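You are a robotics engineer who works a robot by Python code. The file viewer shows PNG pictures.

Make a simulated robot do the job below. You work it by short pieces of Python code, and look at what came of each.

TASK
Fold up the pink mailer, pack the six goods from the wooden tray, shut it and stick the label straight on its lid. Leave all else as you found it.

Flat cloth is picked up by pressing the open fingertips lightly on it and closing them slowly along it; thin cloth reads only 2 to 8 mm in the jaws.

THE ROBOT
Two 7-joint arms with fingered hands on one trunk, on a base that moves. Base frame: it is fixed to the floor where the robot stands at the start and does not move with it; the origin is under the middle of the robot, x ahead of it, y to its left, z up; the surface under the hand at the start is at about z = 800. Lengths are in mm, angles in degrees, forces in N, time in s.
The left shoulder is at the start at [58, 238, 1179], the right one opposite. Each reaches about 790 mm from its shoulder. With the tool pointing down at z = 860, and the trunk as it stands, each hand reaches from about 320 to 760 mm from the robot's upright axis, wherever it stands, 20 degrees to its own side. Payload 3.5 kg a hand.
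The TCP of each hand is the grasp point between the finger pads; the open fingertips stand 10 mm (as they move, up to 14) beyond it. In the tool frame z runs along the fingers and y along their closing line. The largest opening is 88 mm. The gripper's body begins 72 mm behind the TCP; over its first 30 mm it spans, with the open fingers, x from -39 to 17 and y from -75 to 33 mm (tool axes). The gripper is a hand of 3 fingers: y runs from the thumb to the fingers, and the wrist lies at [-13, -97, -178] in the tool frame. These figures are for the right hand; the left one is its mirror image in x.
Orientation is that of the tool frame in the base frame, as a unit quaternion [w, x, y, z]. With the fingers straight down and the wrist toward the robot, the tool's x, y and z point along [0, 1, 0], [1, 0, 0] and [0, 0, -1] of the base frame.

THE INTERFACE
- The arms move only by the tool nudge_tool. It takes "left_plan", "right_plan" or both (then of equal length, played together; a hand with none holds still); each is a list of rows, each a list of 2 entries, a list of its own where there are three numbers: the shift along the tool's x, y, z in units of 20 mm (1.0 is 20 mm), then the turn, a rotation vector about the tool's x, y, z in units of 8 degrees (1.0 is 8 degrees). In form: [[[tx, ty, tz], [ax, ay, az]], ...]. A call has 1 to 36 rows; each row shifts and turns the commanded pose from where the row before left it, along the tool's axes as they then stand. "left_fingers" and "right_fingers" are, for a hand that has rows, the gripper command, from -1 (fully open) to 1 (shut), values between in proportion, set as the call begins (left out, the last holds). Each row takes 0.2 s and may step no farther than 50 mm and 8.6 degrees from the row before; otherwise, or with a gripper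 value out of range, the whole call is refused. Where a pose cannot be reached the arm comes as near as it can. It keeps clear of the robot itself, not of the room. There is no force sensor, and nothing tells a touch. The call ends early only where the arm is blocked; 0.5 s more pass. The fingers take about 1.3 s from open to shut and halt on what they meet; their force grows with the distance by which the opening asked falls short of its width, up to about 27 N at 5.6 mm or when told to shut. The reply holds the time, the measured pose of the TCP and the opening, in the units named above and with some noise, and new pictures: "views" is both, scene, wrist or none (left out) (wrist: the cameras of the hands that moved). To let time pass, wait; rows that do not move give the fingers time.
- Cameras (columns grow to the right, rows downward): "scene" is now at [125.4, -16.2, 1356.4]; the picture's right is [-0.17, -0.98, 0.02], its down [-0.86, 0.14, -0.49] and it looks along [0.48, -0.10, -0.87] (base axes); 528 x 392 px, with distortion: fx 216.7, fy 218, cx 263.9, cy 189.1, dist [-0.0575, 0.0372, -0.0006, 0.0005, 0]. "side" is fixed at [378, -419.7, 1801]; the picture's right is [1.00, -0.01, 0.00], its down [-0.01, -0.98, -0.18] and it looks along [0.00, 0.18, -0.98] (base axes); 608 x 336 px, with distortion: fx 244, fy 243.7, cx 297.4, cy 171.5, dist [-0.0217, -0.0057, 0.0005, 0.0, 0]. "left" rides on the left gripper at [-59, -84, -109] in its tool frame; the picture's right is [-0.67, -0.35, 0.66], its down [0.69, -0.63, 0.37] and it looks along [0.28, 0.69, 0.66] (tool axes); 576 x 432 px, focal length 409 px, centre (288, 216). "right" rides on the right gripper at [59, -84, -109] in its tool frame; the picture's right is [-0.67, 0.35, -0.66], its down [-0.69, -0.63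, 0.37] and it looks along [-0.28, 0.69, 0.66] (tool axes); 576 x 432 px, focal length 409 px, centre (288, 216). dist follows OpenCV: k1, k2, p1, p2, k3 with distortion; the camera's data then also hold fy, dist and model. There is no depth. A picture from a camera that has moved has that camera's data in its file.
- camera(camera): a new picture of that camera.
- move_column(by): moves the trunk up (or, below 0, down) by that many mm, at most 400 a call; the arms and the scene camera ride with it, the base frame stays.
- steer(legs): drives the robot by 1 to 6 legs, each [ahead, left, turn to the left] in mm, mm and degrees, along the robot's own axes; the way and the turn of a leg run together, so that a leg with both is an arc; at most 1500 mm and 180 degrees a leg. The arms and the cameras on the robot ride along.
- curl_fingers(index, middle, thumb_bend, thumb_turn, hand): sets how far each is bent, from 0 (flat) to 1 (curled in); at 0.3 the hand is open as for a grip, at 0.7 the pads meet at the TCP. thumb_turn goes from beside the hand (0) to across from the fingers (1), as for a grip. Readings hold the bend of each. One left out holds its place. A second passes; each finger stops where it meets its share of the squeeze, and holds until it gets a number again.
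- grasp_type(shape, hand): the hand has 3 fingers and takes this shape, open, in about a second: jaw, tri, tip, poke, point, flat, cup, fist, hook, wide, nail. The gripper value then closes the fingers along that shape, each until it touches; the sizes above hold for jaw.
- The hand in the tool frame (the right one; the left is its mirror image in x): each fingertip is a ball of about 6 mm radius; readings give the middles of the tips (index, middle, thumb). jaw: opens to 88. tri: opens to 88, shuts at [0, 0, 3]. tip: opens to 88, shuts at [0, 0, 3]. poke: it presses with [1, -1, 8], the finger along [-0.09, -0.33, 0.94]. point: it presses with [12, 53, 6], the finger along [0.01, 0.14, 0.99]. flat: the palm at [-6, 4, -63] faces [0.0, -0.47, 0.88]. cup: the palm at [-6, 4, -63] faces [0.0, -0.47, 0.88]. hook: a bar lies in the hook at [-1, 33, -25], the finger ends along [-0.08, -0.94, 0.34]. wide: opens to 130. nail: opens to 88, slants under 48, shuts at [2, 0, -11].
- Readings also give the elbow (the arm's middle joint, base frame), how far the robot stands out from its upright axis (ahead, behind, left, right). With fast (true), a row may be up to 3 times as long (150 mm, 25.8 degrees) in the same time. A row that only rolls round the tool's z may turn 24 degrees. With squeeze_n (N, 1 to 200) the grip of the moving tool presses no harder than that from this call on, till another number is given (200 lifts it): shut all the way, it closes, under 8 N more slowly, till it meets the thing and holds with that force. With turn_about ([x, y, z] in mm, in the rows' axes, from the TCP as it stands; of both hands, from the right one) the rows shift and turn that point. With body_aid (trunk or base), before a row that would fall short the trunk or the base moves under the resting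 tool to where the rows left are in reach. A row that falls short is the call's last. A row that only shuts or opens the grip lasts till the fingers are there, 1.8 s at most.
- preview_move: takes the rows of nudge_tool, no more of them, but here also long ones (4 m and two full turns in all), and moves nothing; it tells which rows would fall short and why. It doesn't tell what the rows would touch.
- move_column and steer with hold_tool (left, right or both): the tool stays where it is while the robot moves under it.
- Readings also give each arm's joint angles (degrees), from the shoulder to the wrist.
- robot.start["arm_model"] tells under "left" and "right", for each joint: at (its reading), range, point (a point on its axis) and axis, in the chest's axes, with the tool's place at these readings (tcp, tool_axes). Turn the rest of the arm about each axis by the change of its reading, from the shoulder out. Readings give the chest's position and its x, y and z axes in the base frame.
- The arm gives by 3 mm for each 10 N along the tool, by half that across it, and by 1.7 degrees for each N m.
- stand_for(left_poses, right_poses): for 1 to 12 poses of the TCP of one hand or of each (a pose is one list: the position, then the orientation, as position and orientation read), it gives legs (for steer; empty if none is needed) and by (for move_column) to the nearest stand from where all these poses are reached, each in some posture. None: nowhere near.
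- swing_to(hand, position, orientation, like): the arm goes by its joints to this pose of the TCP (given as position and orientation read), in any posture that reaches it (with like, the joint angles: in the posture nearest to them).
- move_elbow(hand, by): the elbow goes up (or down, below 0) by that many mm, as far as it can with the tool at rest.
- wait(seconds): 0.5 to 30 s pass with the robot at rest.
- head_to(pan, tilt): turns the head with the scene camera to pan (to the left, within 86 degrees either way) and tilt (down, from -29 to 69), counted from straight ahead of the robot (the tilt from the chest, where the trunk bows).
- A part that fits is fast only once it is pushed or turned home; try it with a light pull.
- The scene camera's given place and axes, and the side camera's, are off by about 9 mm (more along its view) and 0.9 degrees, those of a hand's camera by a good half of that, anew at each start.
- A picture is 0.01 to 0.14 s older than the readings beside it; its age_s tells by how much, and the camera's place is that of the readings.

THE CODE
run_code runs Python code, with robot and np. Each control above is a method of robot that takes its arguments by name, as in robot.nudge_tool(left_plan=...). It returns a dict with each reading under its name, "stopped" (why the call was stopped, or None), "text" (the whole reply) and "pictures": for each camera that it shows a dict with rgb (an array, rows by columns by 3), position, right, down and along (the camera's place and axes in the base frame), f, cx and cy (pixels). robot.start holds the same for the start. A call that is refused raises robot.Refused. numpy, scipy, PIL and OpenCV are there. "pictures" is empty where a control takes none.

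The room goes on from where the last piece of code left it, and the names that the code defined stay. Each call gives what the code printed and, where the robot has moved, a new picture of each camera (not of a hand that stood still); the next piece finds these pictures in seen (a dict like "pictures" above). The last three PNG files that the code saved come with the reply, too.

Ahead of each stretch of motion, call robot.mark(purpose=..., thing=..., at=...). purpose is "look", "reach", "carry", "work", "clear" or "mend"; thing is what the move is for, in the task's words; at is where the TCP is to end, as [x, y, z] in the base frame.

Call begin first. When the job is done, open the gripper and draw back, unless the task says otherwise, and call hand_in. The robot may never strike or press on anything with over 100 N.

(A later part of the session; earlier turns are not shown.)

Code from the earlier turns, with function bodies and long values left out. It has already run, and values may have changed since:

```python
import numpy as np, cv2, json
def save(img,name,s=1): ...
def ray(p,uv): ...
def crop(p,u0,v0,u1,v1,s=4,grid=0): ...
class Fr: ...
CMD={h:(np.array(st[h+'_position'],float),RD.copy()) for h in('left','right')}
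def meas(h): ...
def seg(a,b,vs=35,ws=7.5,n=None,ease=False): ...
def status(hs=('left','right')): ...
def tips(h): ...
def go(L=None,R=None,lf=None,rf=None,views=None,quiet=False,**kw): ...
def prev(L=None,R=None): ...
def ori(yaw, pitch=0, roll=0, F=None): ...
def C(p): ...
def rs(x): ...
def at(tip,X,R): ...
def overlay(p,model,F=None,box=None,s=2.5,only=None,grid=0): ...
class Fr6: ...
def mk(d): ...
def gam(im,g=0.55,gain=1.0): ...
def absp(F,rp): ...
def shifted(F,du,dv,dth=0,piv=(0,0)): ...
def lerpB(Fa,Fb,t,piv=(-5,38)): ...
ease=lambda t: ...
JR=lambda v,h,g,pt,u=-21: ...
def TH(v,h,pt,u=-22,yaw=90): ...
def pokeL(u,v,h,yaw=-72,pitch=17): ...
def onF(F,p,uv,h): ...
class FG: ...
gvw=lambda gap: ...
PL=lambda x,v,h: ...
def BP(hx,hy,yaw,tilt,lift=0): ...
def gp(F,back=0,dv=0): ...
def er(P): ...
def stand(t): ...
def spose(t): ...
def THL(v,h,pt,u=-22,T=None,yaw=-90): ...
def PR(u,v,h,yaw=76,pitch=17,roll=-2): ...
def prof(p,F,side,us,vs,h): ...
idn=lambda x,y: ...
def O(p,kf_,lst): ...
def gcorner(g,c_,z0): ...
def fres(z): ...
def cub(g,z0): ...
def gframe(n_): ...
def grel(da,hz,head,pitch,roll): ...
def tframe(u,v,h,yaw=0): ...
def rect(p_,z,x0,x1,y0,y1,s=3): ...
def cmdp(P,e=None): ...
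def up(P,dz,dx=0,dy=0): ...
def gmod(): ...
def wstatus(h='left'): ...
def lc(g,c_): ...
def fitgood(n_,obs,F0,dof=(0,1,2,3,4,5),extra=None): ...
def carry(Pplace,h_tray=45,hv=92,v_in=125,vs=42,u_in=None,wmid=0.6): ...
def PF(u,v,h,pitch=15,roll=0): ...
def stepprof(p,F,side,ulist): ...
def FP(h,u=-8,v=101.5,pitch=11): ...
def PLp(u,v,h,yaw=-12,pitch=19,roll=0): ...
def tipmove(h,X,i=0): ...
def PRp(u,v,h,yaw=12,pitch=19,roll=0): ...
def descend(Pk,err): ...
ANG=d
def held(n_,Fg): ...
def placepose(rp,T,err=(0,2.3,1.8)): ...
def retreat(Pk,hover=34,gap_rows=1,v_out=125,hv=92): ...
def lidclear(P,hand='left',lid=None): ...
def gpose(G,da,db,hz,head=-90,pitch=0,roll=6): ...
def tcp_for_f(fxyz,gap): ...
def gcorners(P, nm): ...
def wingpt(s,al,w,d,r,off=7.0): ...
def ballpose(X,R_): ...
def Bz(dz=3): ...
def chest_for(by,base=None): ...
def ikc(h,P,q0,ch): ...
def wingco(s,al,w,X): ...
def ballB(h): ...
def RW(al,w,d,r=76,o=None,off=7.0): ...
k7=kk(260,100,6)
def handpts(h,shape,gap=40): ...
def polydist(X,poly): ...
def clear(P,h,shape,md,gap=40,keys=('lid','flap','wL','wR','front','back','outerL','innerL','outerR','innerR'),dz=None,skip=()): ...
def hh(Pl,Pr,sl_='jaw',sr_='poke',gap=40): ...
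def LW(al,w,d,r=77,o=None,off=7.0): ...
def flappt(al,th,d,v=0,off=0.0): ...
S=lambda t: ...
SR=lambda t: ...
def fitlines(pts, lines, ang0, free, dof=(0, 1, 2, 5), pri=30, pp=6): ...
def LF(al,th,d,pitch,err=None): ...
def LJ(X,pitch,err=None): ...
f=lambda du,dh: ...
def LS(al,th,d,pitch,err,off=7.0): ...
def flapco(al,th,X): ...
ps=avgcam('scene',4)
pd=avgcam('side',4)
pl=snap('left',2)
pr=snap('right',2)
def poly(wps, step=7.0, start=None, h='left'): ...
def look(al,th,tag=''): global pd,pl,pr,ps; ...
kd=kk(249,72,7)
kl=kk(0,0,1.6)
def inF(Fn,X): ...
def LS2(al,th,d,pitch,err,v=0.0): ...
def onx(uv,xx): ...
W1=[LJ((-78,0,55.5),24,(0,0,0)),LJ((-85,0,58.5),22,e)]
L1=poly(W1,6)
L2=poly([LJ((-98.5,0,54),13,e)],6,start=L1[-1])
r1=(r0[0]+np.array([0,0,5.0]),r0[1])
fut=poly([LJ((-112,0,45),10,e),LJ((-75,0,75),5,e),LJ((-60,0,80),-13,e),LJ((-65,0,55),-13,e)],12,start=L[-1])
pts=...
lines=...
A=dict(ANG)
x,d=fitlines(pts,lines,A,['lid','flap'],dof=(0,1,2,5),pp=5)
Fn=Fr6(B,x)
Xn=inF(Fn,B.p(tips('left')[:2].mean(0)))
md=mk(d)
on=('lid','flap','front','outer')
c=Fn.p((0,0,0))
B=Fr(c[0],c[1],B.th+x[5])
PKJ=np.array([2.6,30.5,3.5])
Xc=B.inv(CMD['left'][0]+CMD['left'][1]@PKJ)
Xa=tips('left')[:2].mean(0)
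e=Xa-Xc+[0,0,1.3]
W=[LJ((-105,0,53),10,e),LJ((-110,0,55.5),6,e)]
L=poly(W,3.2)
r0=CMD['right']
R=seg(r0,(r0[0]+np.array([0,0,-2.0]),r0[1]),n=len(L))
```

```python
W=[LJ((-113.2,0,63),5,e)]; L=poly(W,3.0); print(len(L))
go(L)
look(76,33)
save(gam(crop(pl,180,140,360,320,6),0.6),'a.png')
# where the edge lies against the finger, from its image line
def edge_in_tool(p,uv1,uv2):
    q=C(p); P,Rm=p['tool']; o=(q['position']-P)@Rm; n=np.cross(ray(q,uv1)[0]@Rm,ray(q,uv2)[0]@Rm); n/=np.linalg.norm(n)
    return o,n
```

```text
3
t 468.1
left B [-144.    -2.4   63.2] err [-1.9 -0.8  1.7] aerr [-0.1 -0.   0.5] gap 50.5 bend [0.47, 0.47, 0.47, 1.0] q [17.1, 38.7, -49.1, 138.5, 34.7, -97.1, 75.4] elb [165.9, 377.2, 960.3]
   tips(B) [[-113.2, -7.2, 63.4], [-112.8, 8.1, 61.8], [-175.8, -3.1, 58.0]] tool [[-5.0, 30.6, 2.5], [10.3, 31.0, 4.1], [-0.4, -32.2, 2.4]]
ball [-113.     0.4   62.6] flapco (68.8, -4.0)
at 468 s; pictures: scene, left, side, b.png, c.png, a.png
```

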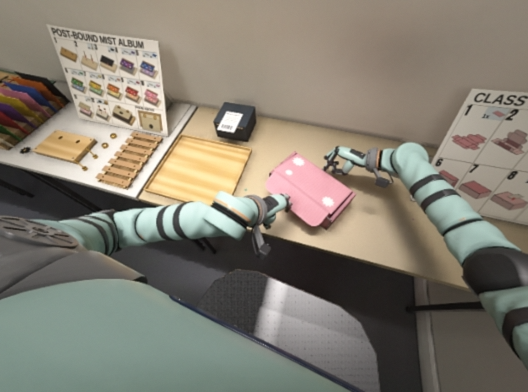

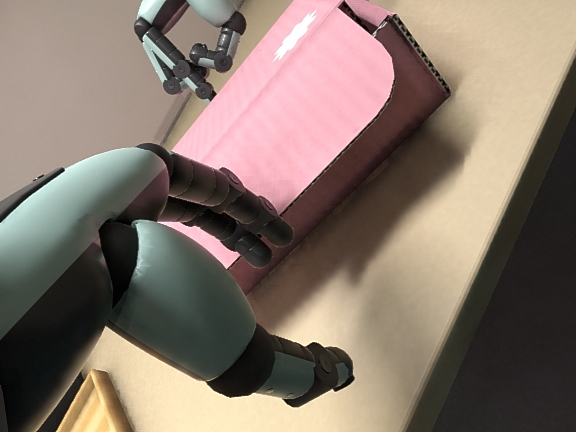

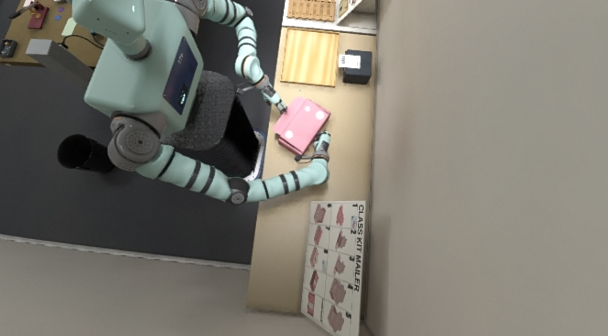

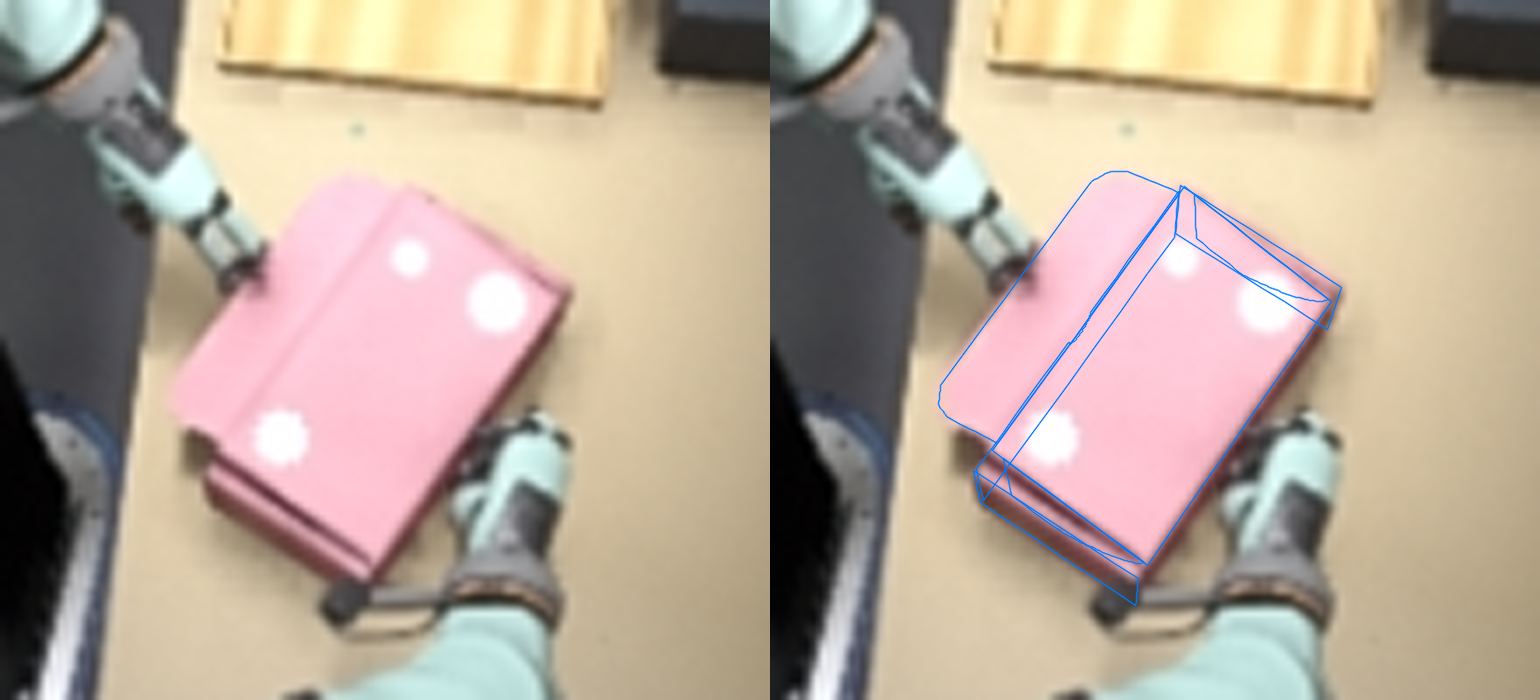

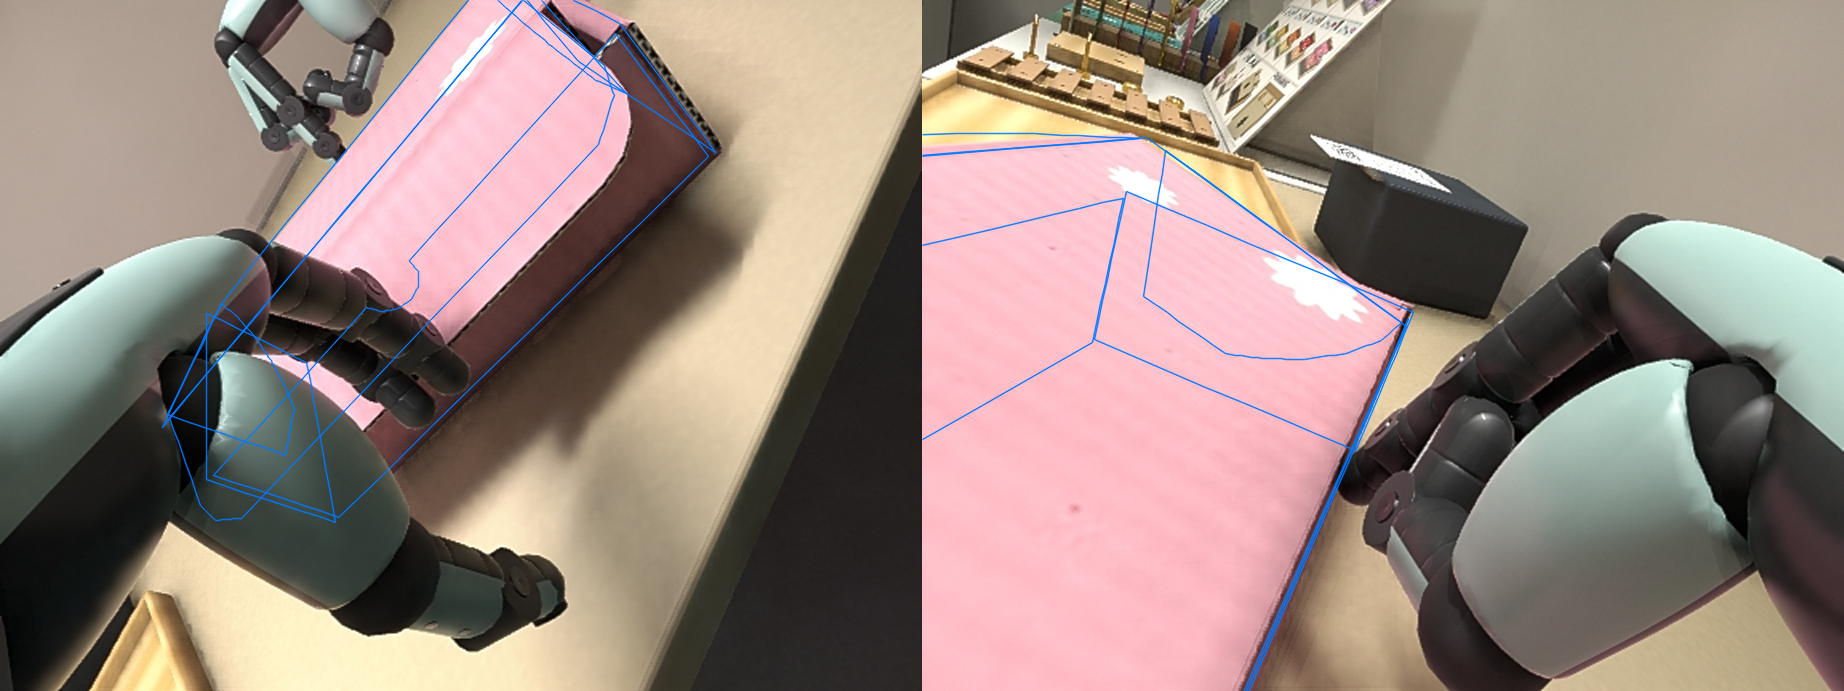

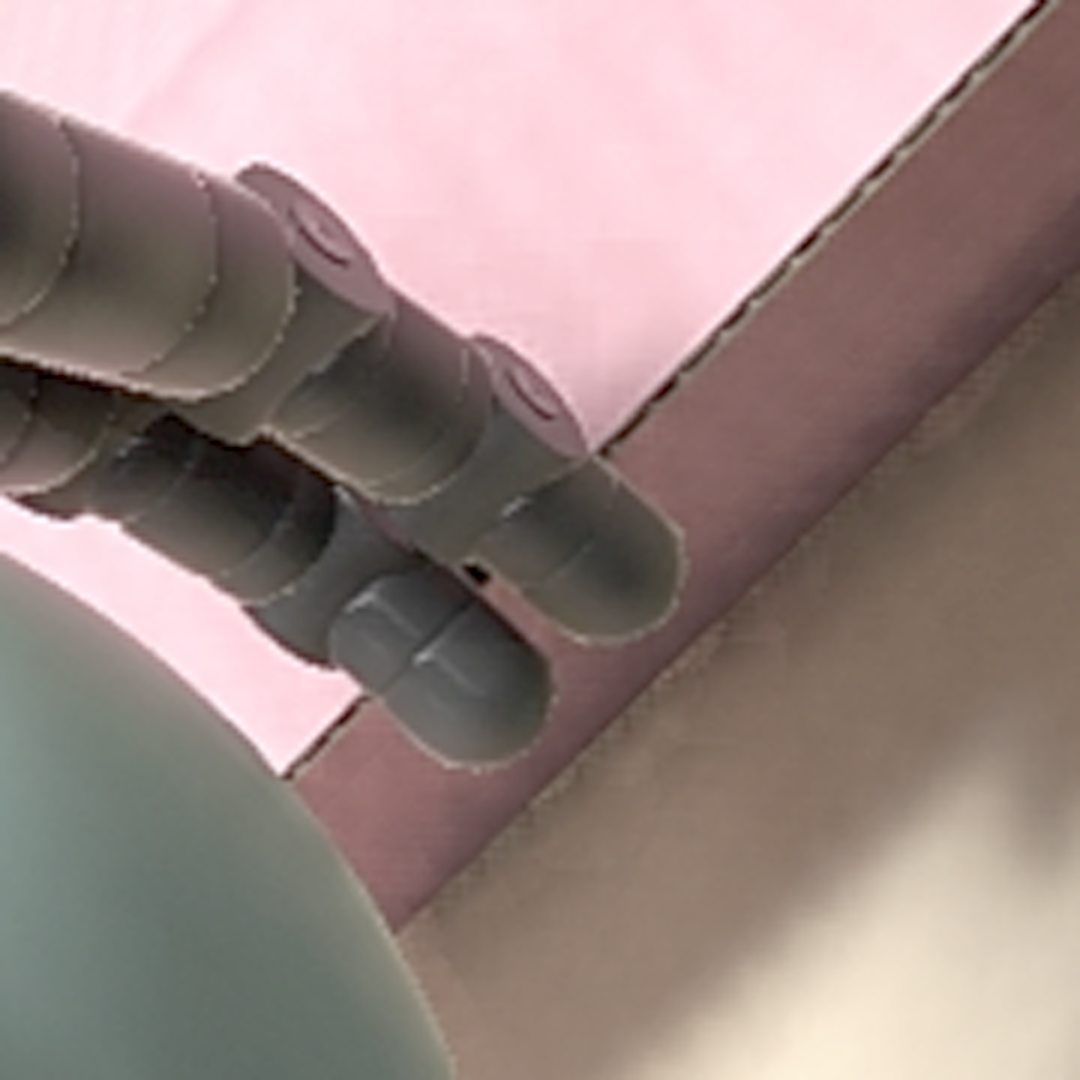

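```python
PKE=np.array([2.6,38.3,3.3])
def LE(al,th,pitch,err,v=0.0): return at(PKE,flappt(al,th,55,v,-2.5)-np.array(err,float),ori(0,pitch,0))
print(B.inv(CMD['left'][0]+CMD['left'][1]@PKE).round(1), flappt(78,33,55,0,-2.5).round(1))
sch=[(70,44,10,(-2.5,-0.7,2.5)),(63,60,12,(-4,-0.7,2.7)),(56,78,12,(-5.5,-0.7,3)),(52,90,10,(-7,-0.7,3))]
W=[LE(*s) for s in sch]; L=poly(W,6); print(len(L),[B.inv(w[0]+w[1]@PKE).round(1).tolist() for w in W])
robot.mark(purpose='work',thing='mailer tuck flap',at=L[-1][0].round().tolist())
go(L); status(['right'])
look(52,90)
```

```text
[-103.6    1.    61.6] [-102.4    0.    67.7]
9 [[-94.7, 0.7, 77.0], [-84.2, 0.7, 81.2], [-69.8, 0.7, 83.8], [-58.3, 0.7, 84.5]]
t 470.4
left B [-99.9  -0.6  85. ] err [-3.3  1.3  3.9] aerr [0.  0.2 0.6] gap 52.0 bend [0.45, 0.46, 0.47, 1.0] q [22.6, 36.0, -47.7, 134.9, 34.1, -95.4, 74.7] elb [190.2, 356.9, 958.0]
   tips(B) [[-67.2, -4.9, 88.1], [-68.0, 8.5, 87.5], [-131.2, -1.3, 77.2]] tool [[-4.6, 32.7, 2.5], [8.8, 31.9, 2.9], [-0.4, -32.2, 2.4]]
right B [65.7  1.8 56.1] err [ 2.   2.7 -2.3] aerr [-0.3 -0.2  0.1] gap 0.1 bend [0.69, 0.93, 1.0, 1.0] q [52.6, 20.1, -42.4, 51.3, 134.5, -68.0, -38.2] elb [189.8, -333.8, 1017.7]
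   tips(B) [[63.9, 5.7, 55.1], [90.8, -16.4, 82.7], [78.0, -13.9, 84.2]] tool [[0.5, 3.0, 3.2], [-6.9, -3.9, -40.1], [4.6, -1.9, -34.1]]
ball [-67.6   1.8  87.8] flapco (56.2, 4.5)
at 470 s; pictures: scene, left, side, a.png, b.png, c.png
```

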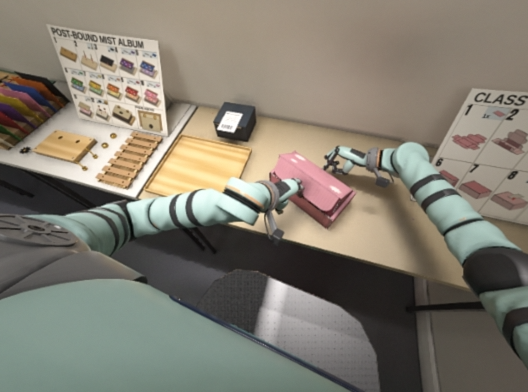

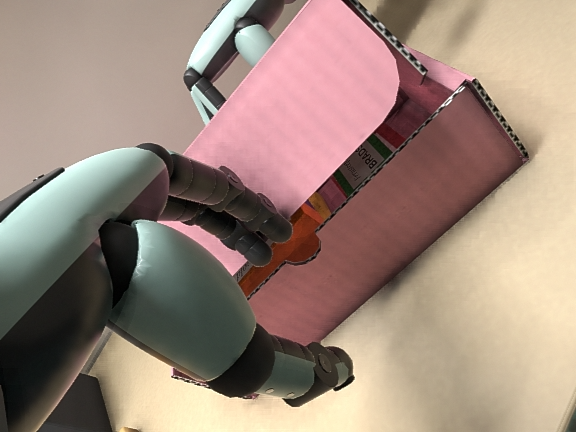

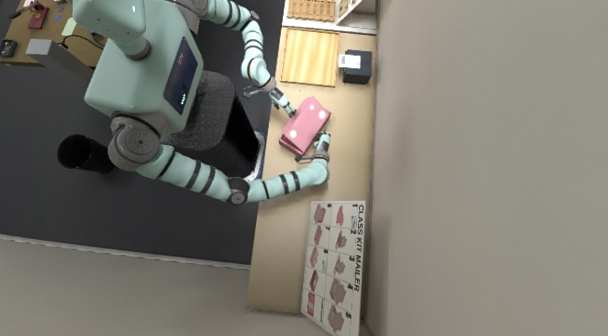

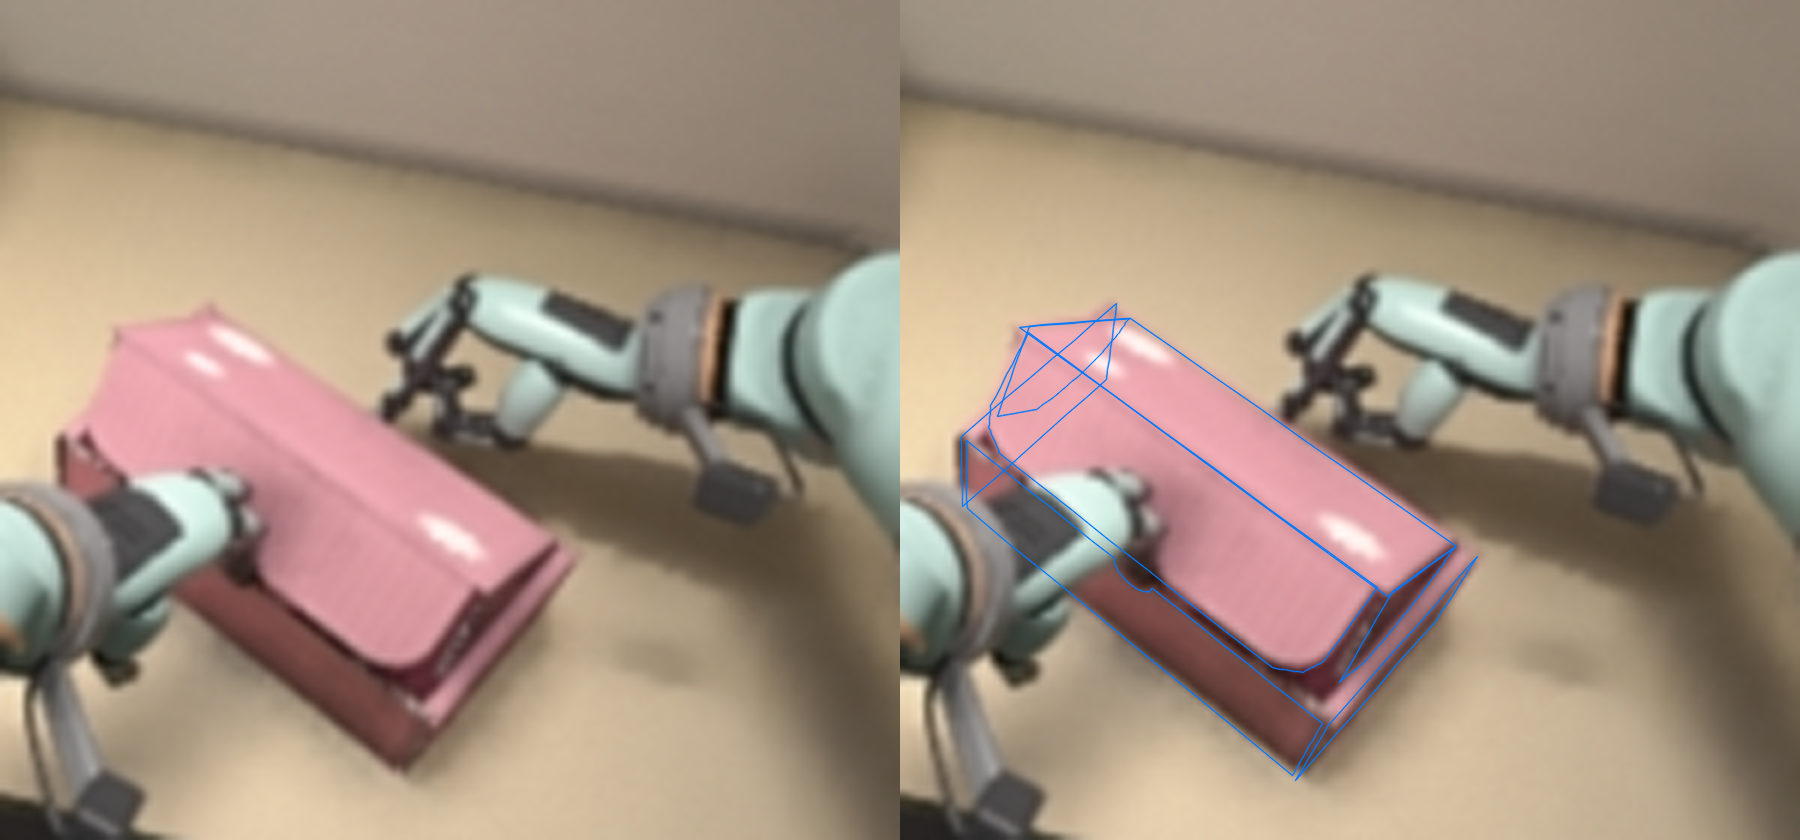

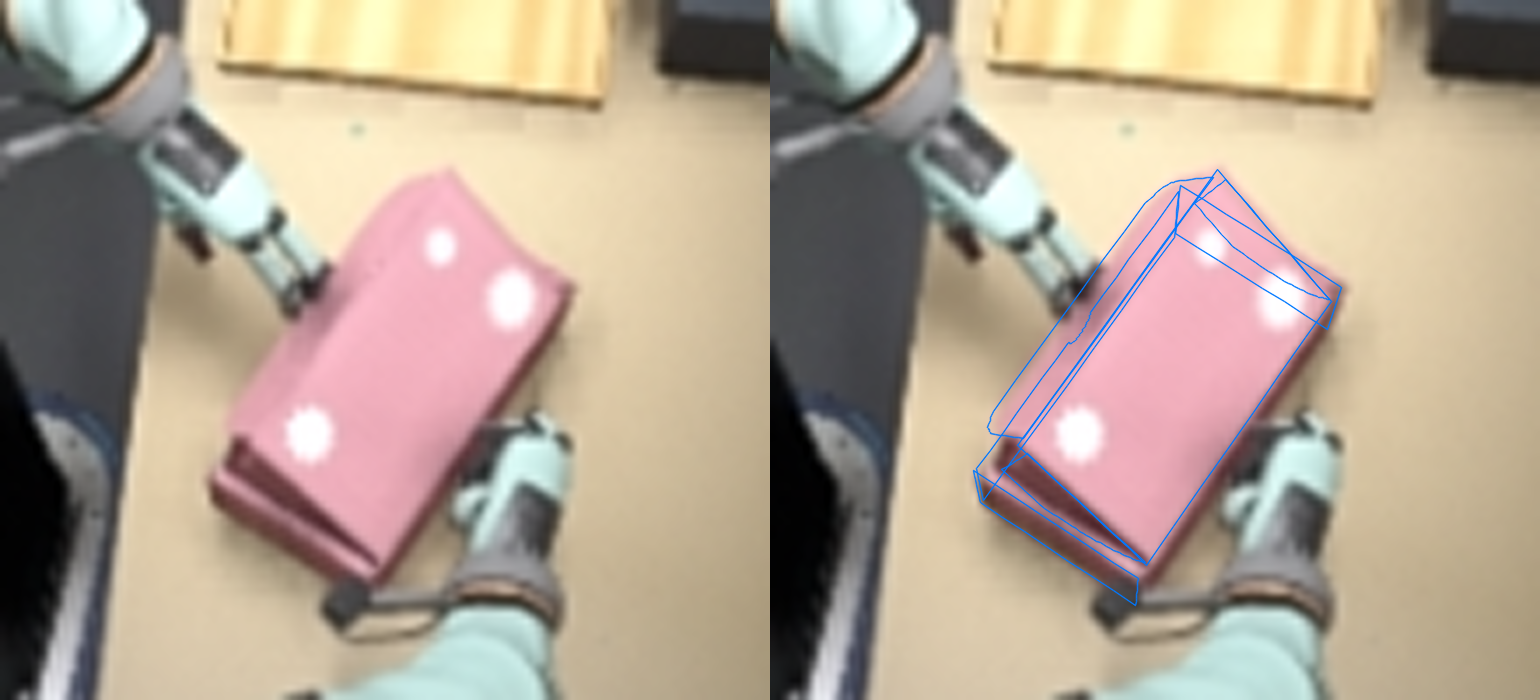

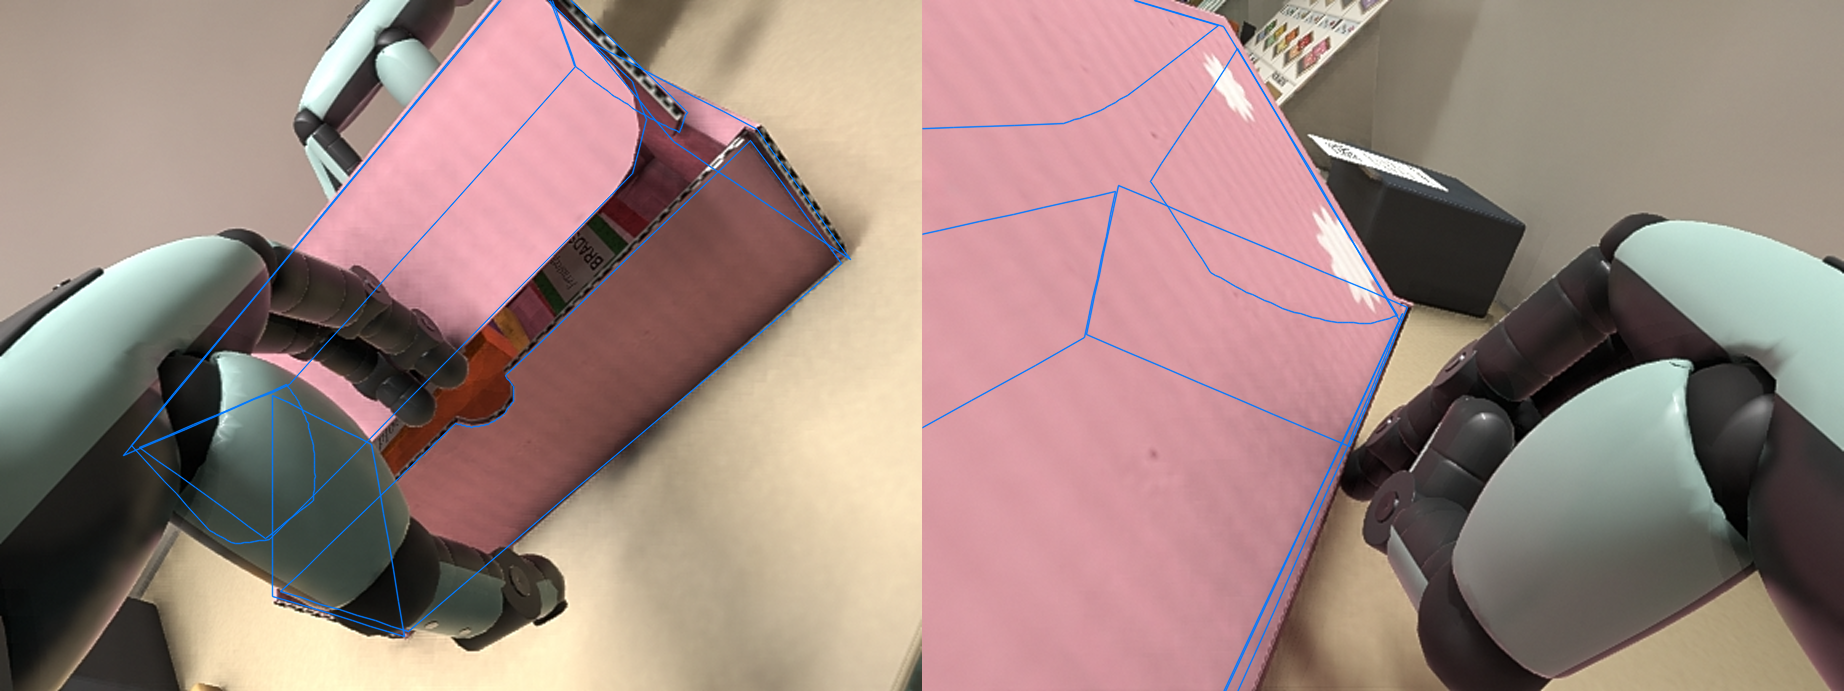

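```python
def LK(al,th,pitch,err,v=0.0):
    w=(28.7-pitch)-(180-al-th); R=ori(0,pitch,0); err=np.array(err,float)
    if w<0: return at(np.array([2.3,39.3,3.8]),flappt(al,th,55,v,-2.5)-err,R)
    if w<15: return at(np.array([2.3,38,-7.7]),flappt(al,th,45.5-0.11*w,v,-2.5-6.3)-err,R)
    return at(np.array([2.3,42.5,-26]),flappt(al,th,25.1-0.119*(w-15),v,-2.5-6.8)-err,R)
P=LK(51.5,92,10,(0,0,0)); print('e now',((P[0]-CMD['left'][0])@B.R).round(1))
sch=[(50,100,7,(-5,-0.7,3.5)),(49,108,3,(-6,-0.7,3.6)),(50,112,-2,(-7.5,-0.7,3.8)),(52,112.5,-7,(-9.8,-0.7,4)),(55,112,-9,(-10.3,-0.7,4))]
W=[LK(*s) for s in sch]; L=poly(W,4.5); print(len(L),[B.inv(w[0]+w[1]@PKJ).round(1).tolist() for w in W])
fut=poly([LK(65,108,-12,(-10,-0.7,3))],5,start=L[-1]); prev(L+fut)
robot.mark(purpose='work',thing='mailer tuck flap',at=L[-1][0].round().tolist())
go(L); status(['right'])
look(55,112)
```

```text
e now [-6.4 -0.4  3.1]
6 [[-60.6, 1.0, 81.6], [-52.6, 1.0, 80.3], [-49.5, 1.0, 78.3], [-50.7, 1.0, 76.4], [-53.5, 1.0, 72.2]]
every row is in reach
left fingertips at the last pose, as now bent (base frame): [[367.0, -21.0, 860.0], [374.0, -9.0, 859.0], [318.0, 19.0, 873.0]]
t 472.1
left B [-84.9  -0.8  83.9] err [-1.8  0.8  3.4] aerr [-0.1 -0.2  0.6] gap 50.9 bend [0.47, 0.46, 0.47, 1.0] q [33.4, 29.3, -42.8, 124.1, 65.1, -117.5, 81.1] elb [237.0, 306.3, 971.1]
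   tips(B) [[-54.7, -5.3, 76.2], [-54.4, 9.2, 76.8], [-116.6, -1.0, 87.1]] tool [[-4.8, 31.0, 3.0], [9.7, 31.3, 2.3], [0.1, -31.8, 1.7]]
right B [65.7  1.8 56.2] err [ 2.   2.7 -2.2] aerr [-0.4 -0.3  0.1] gap 0.1 bend [0.69, 0.93, 1.0, 1.0] q [52.6, 20.1, -42.4, 51.4, 134.4, -68.0, -38.2] elb [189.8, -333.8, 1017.7]
   tips(B) [[63.9, 5.7, 55.1], [90.8, -16.3, 82.9], [78.0, -13.8, 84.3]] tool [[0.5, 3.0, 3.2], [-6.9, -3.9, -40.1], [4.6, -1.9, -34.1]]
ball [-54.5   1.9  76.5] flapco (51.8, 10.3)
at 472 s; pictures: scene, left, side, a.png, b.png, c.png
```

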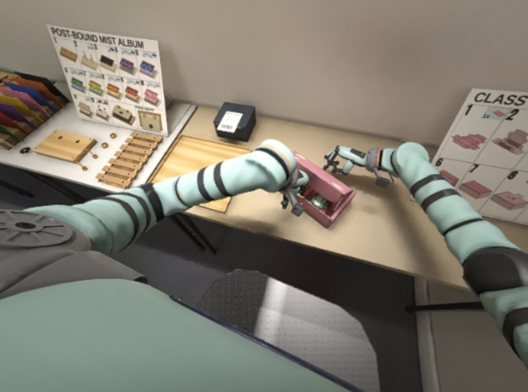

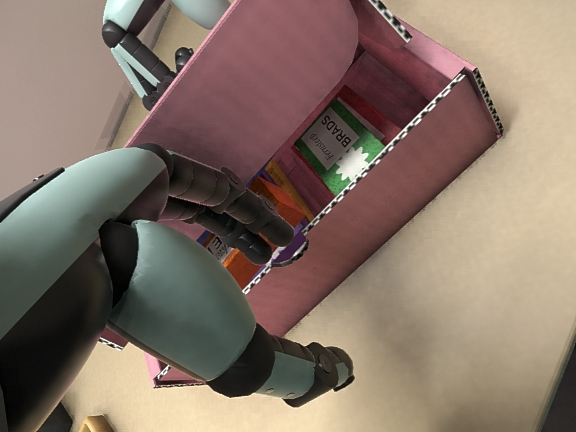

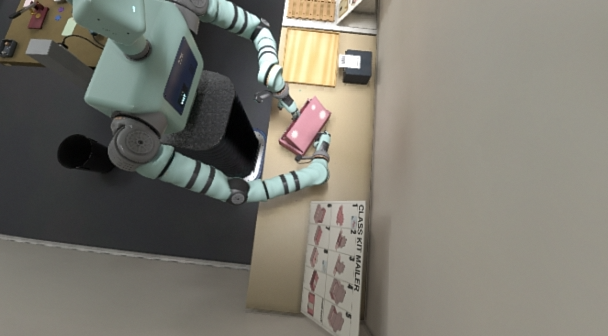

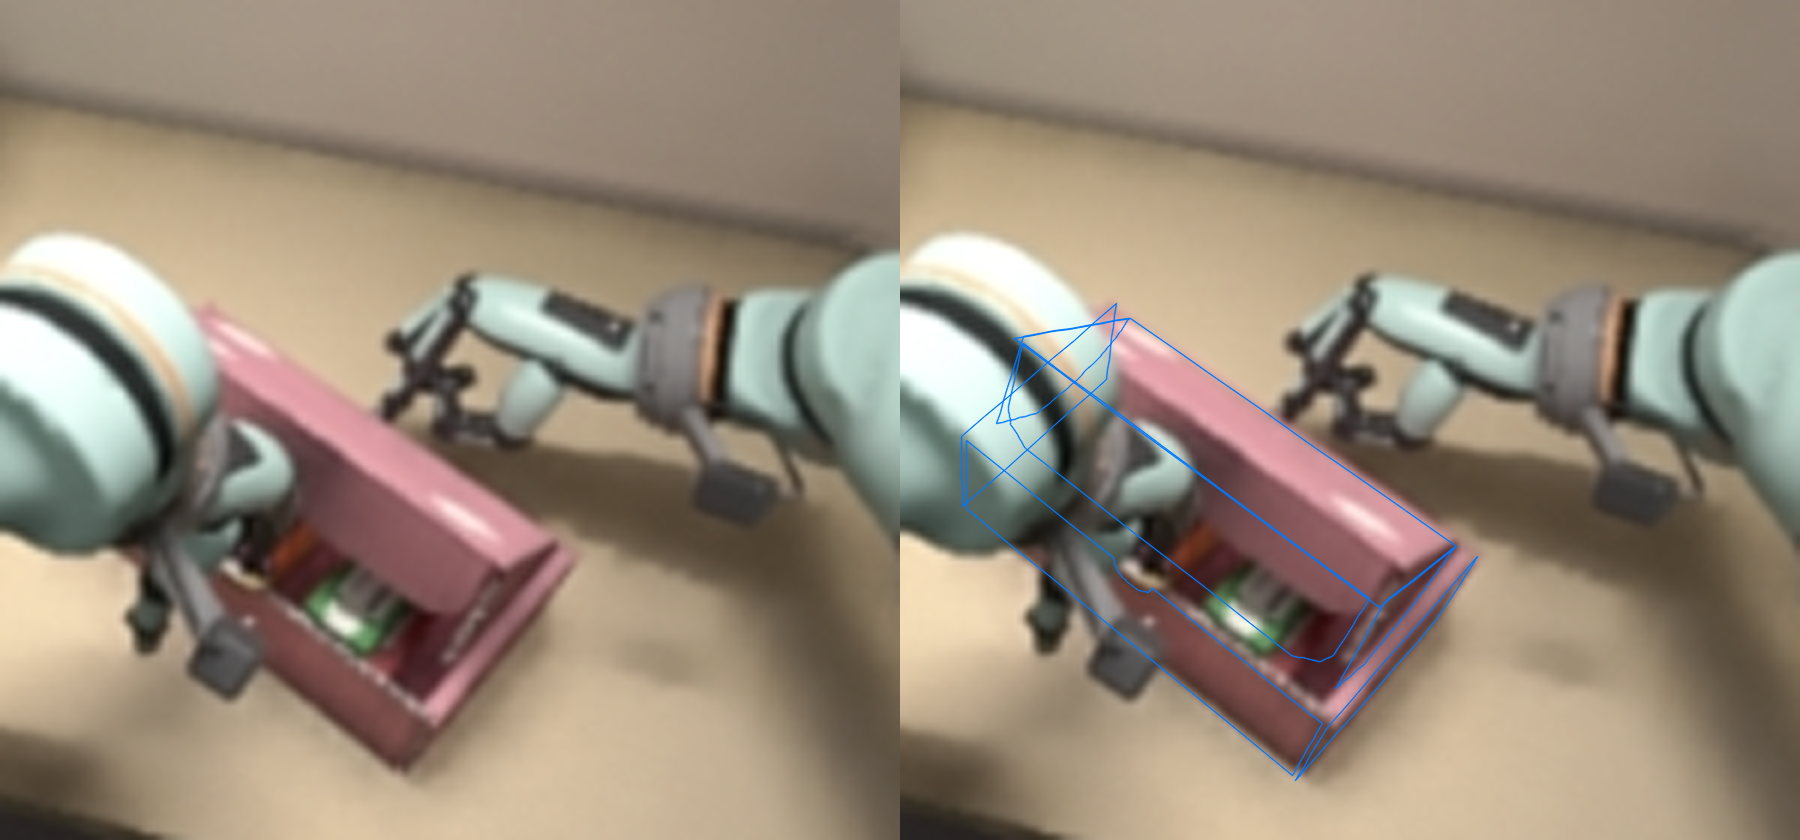

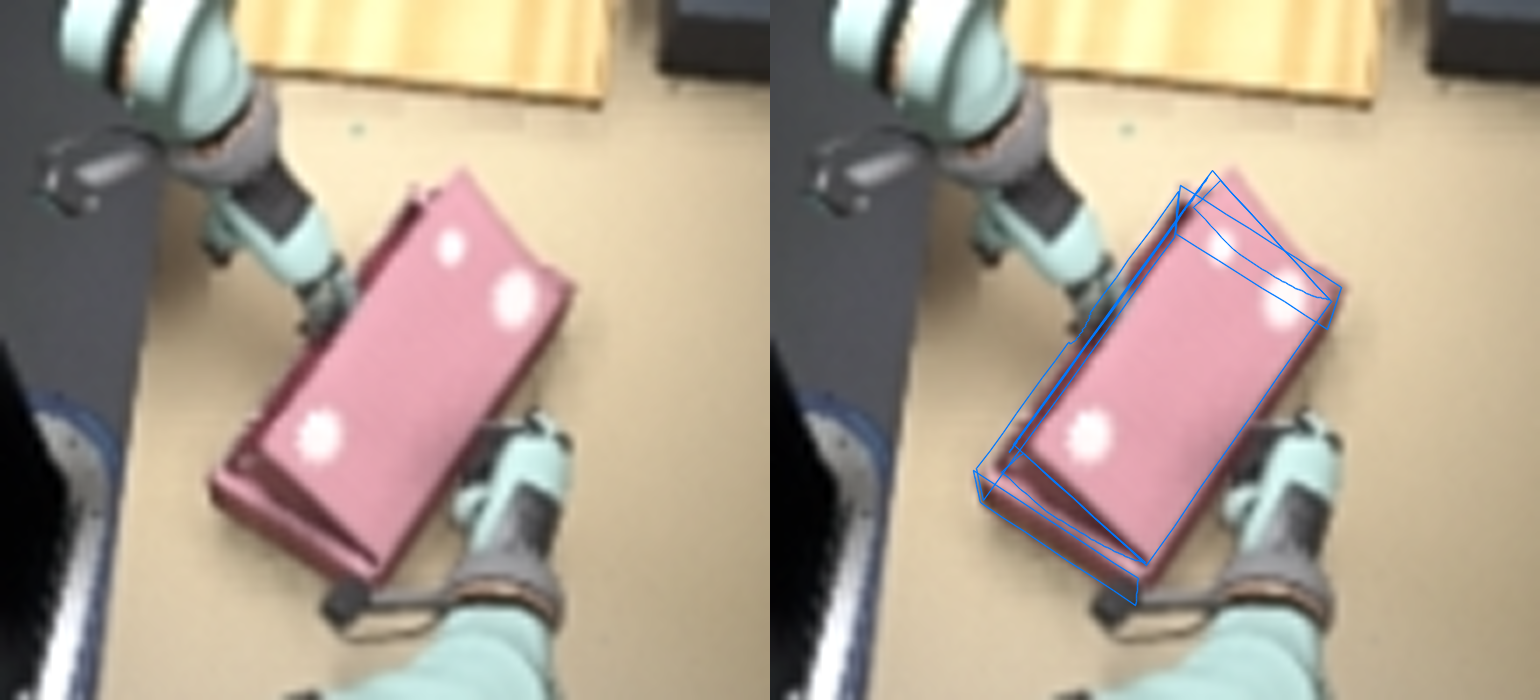

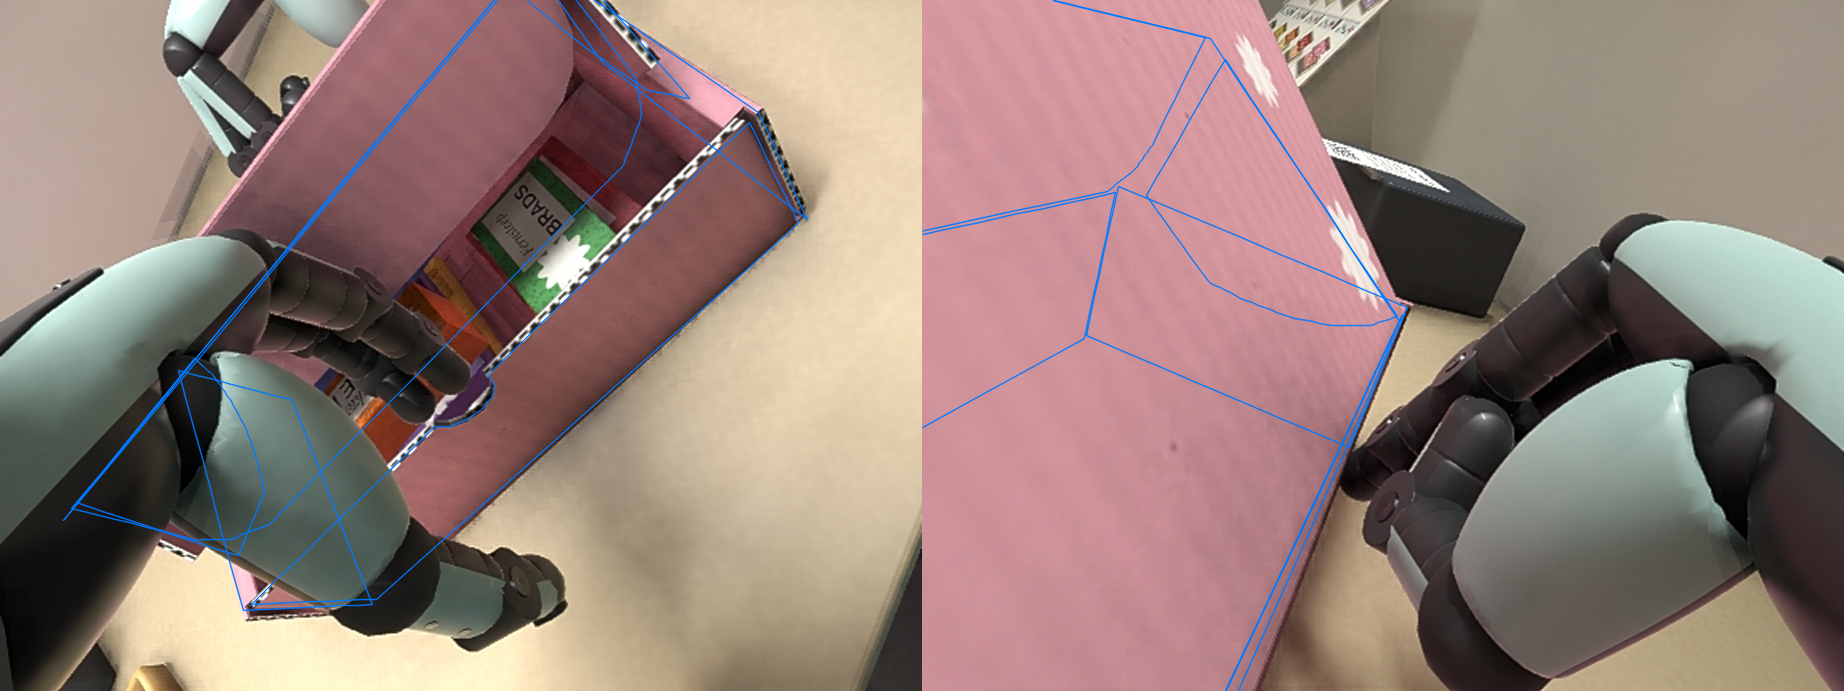

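```python
pts=[(pl,kl(759,110),'outerR',2),(pl,kl(802,216),'outerR',3),(pl,kl(249,615),'outerL',2),(pr,kl(1409-922,305),'outerL',1),(pl,kl(655,66),'wR',6),(pl,kl(197,553),'wL',6),
     (ps,k7(403,771),'outerR',3),(ps,k7(579,557),'outerR',1),(ps,k7(212,303),'outerL',1),(ps,k7(502,572),'lid',2),(pd,kd(576,288),'outerL',1),(pd,kd(413,187),'outerL',2),(pd,kd(463,168),'lid',1),(pd,kd(258,447),'lid',2)]
lines=[(pl,kl(500,188),'flap',3,4),(pl,kl(410,283),'flap',3,4),(ps,k7(370,576),'flap',3,4),(pl,kl(470,523),'front',0,-1),(pr,kl(1322-922,130),'lid',0,1),(pl,kl(300,104),'flap',0,7),(pl,kl(600,265),'front',1,2)]
A=dict(ANG); A['lid']=45; A['flap']=135
x,d=fitlines(pts,lines,A,['lid','flap','wL','wR'],dof=(0,1,2,5),pp=5)
Fn=Fr6(B,x); p,Rm=meas('left')
for n,t in(('ball',(2.3,31.2,2.7)),('DIP',(2.3,37,-7.7)),('PIP',(2.3,42,-26)),('MCP',(2.3,37,-59))):
    Xn=inF(Fn,p+Rm@np.array(t)); print(n,Xn.round(1),flapco(d['lid'],d['flap'],Xn))
print(inF(Fn,B.p(ballB('right'))).round(1), 'tip',flappt(d['lid'],d['flap'],55).round(1))
md=mk(d); on=('lid','flap','front','outer','w')
save(np.hstack([overlay(pl,md,Fn,s=1.6,only=on),overlay(pr,md,Fn,s=1.6,only=on+('back',))]),'c.png')
save(np.hstack([overlay(ps,md,Fn,box=(260,100,410,240),s=6,only=on),cv2.resize(overlay(pd,md,Fn,box=(249,72,359,172),s=7,only=on),(924,840))]),'a.png')
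```

```text
pose [ 0.2  0.2 -0.5  0.   0.   0.3] {'lid': 45.9, 'flap': 125.2, 'wL': 87.4, 'wR': 89.2} res [0.8 0.8 1.6 1.1 0.6 0.8 2.5 1.  0.5 0.6 1.2 1.  0.9 0.2] [ 0.6 -0.  -1.1  1.9  3.8 -0.4  0.1]
ball [-54.7   1.9  77. ] (65.3, 22.9)
DIP [-47.3   1.9  86.4] (54.9, 17.1)
PIP [-39.6   2.  103.7] (36.6, 12.1)
MCP [-39.5   2.1 137.1] (3.6, 17.2)
[63.8  5.1 55.7] tip [-30.5   0.   83.7]
at 472 s; pictures: c.png, a.png
```

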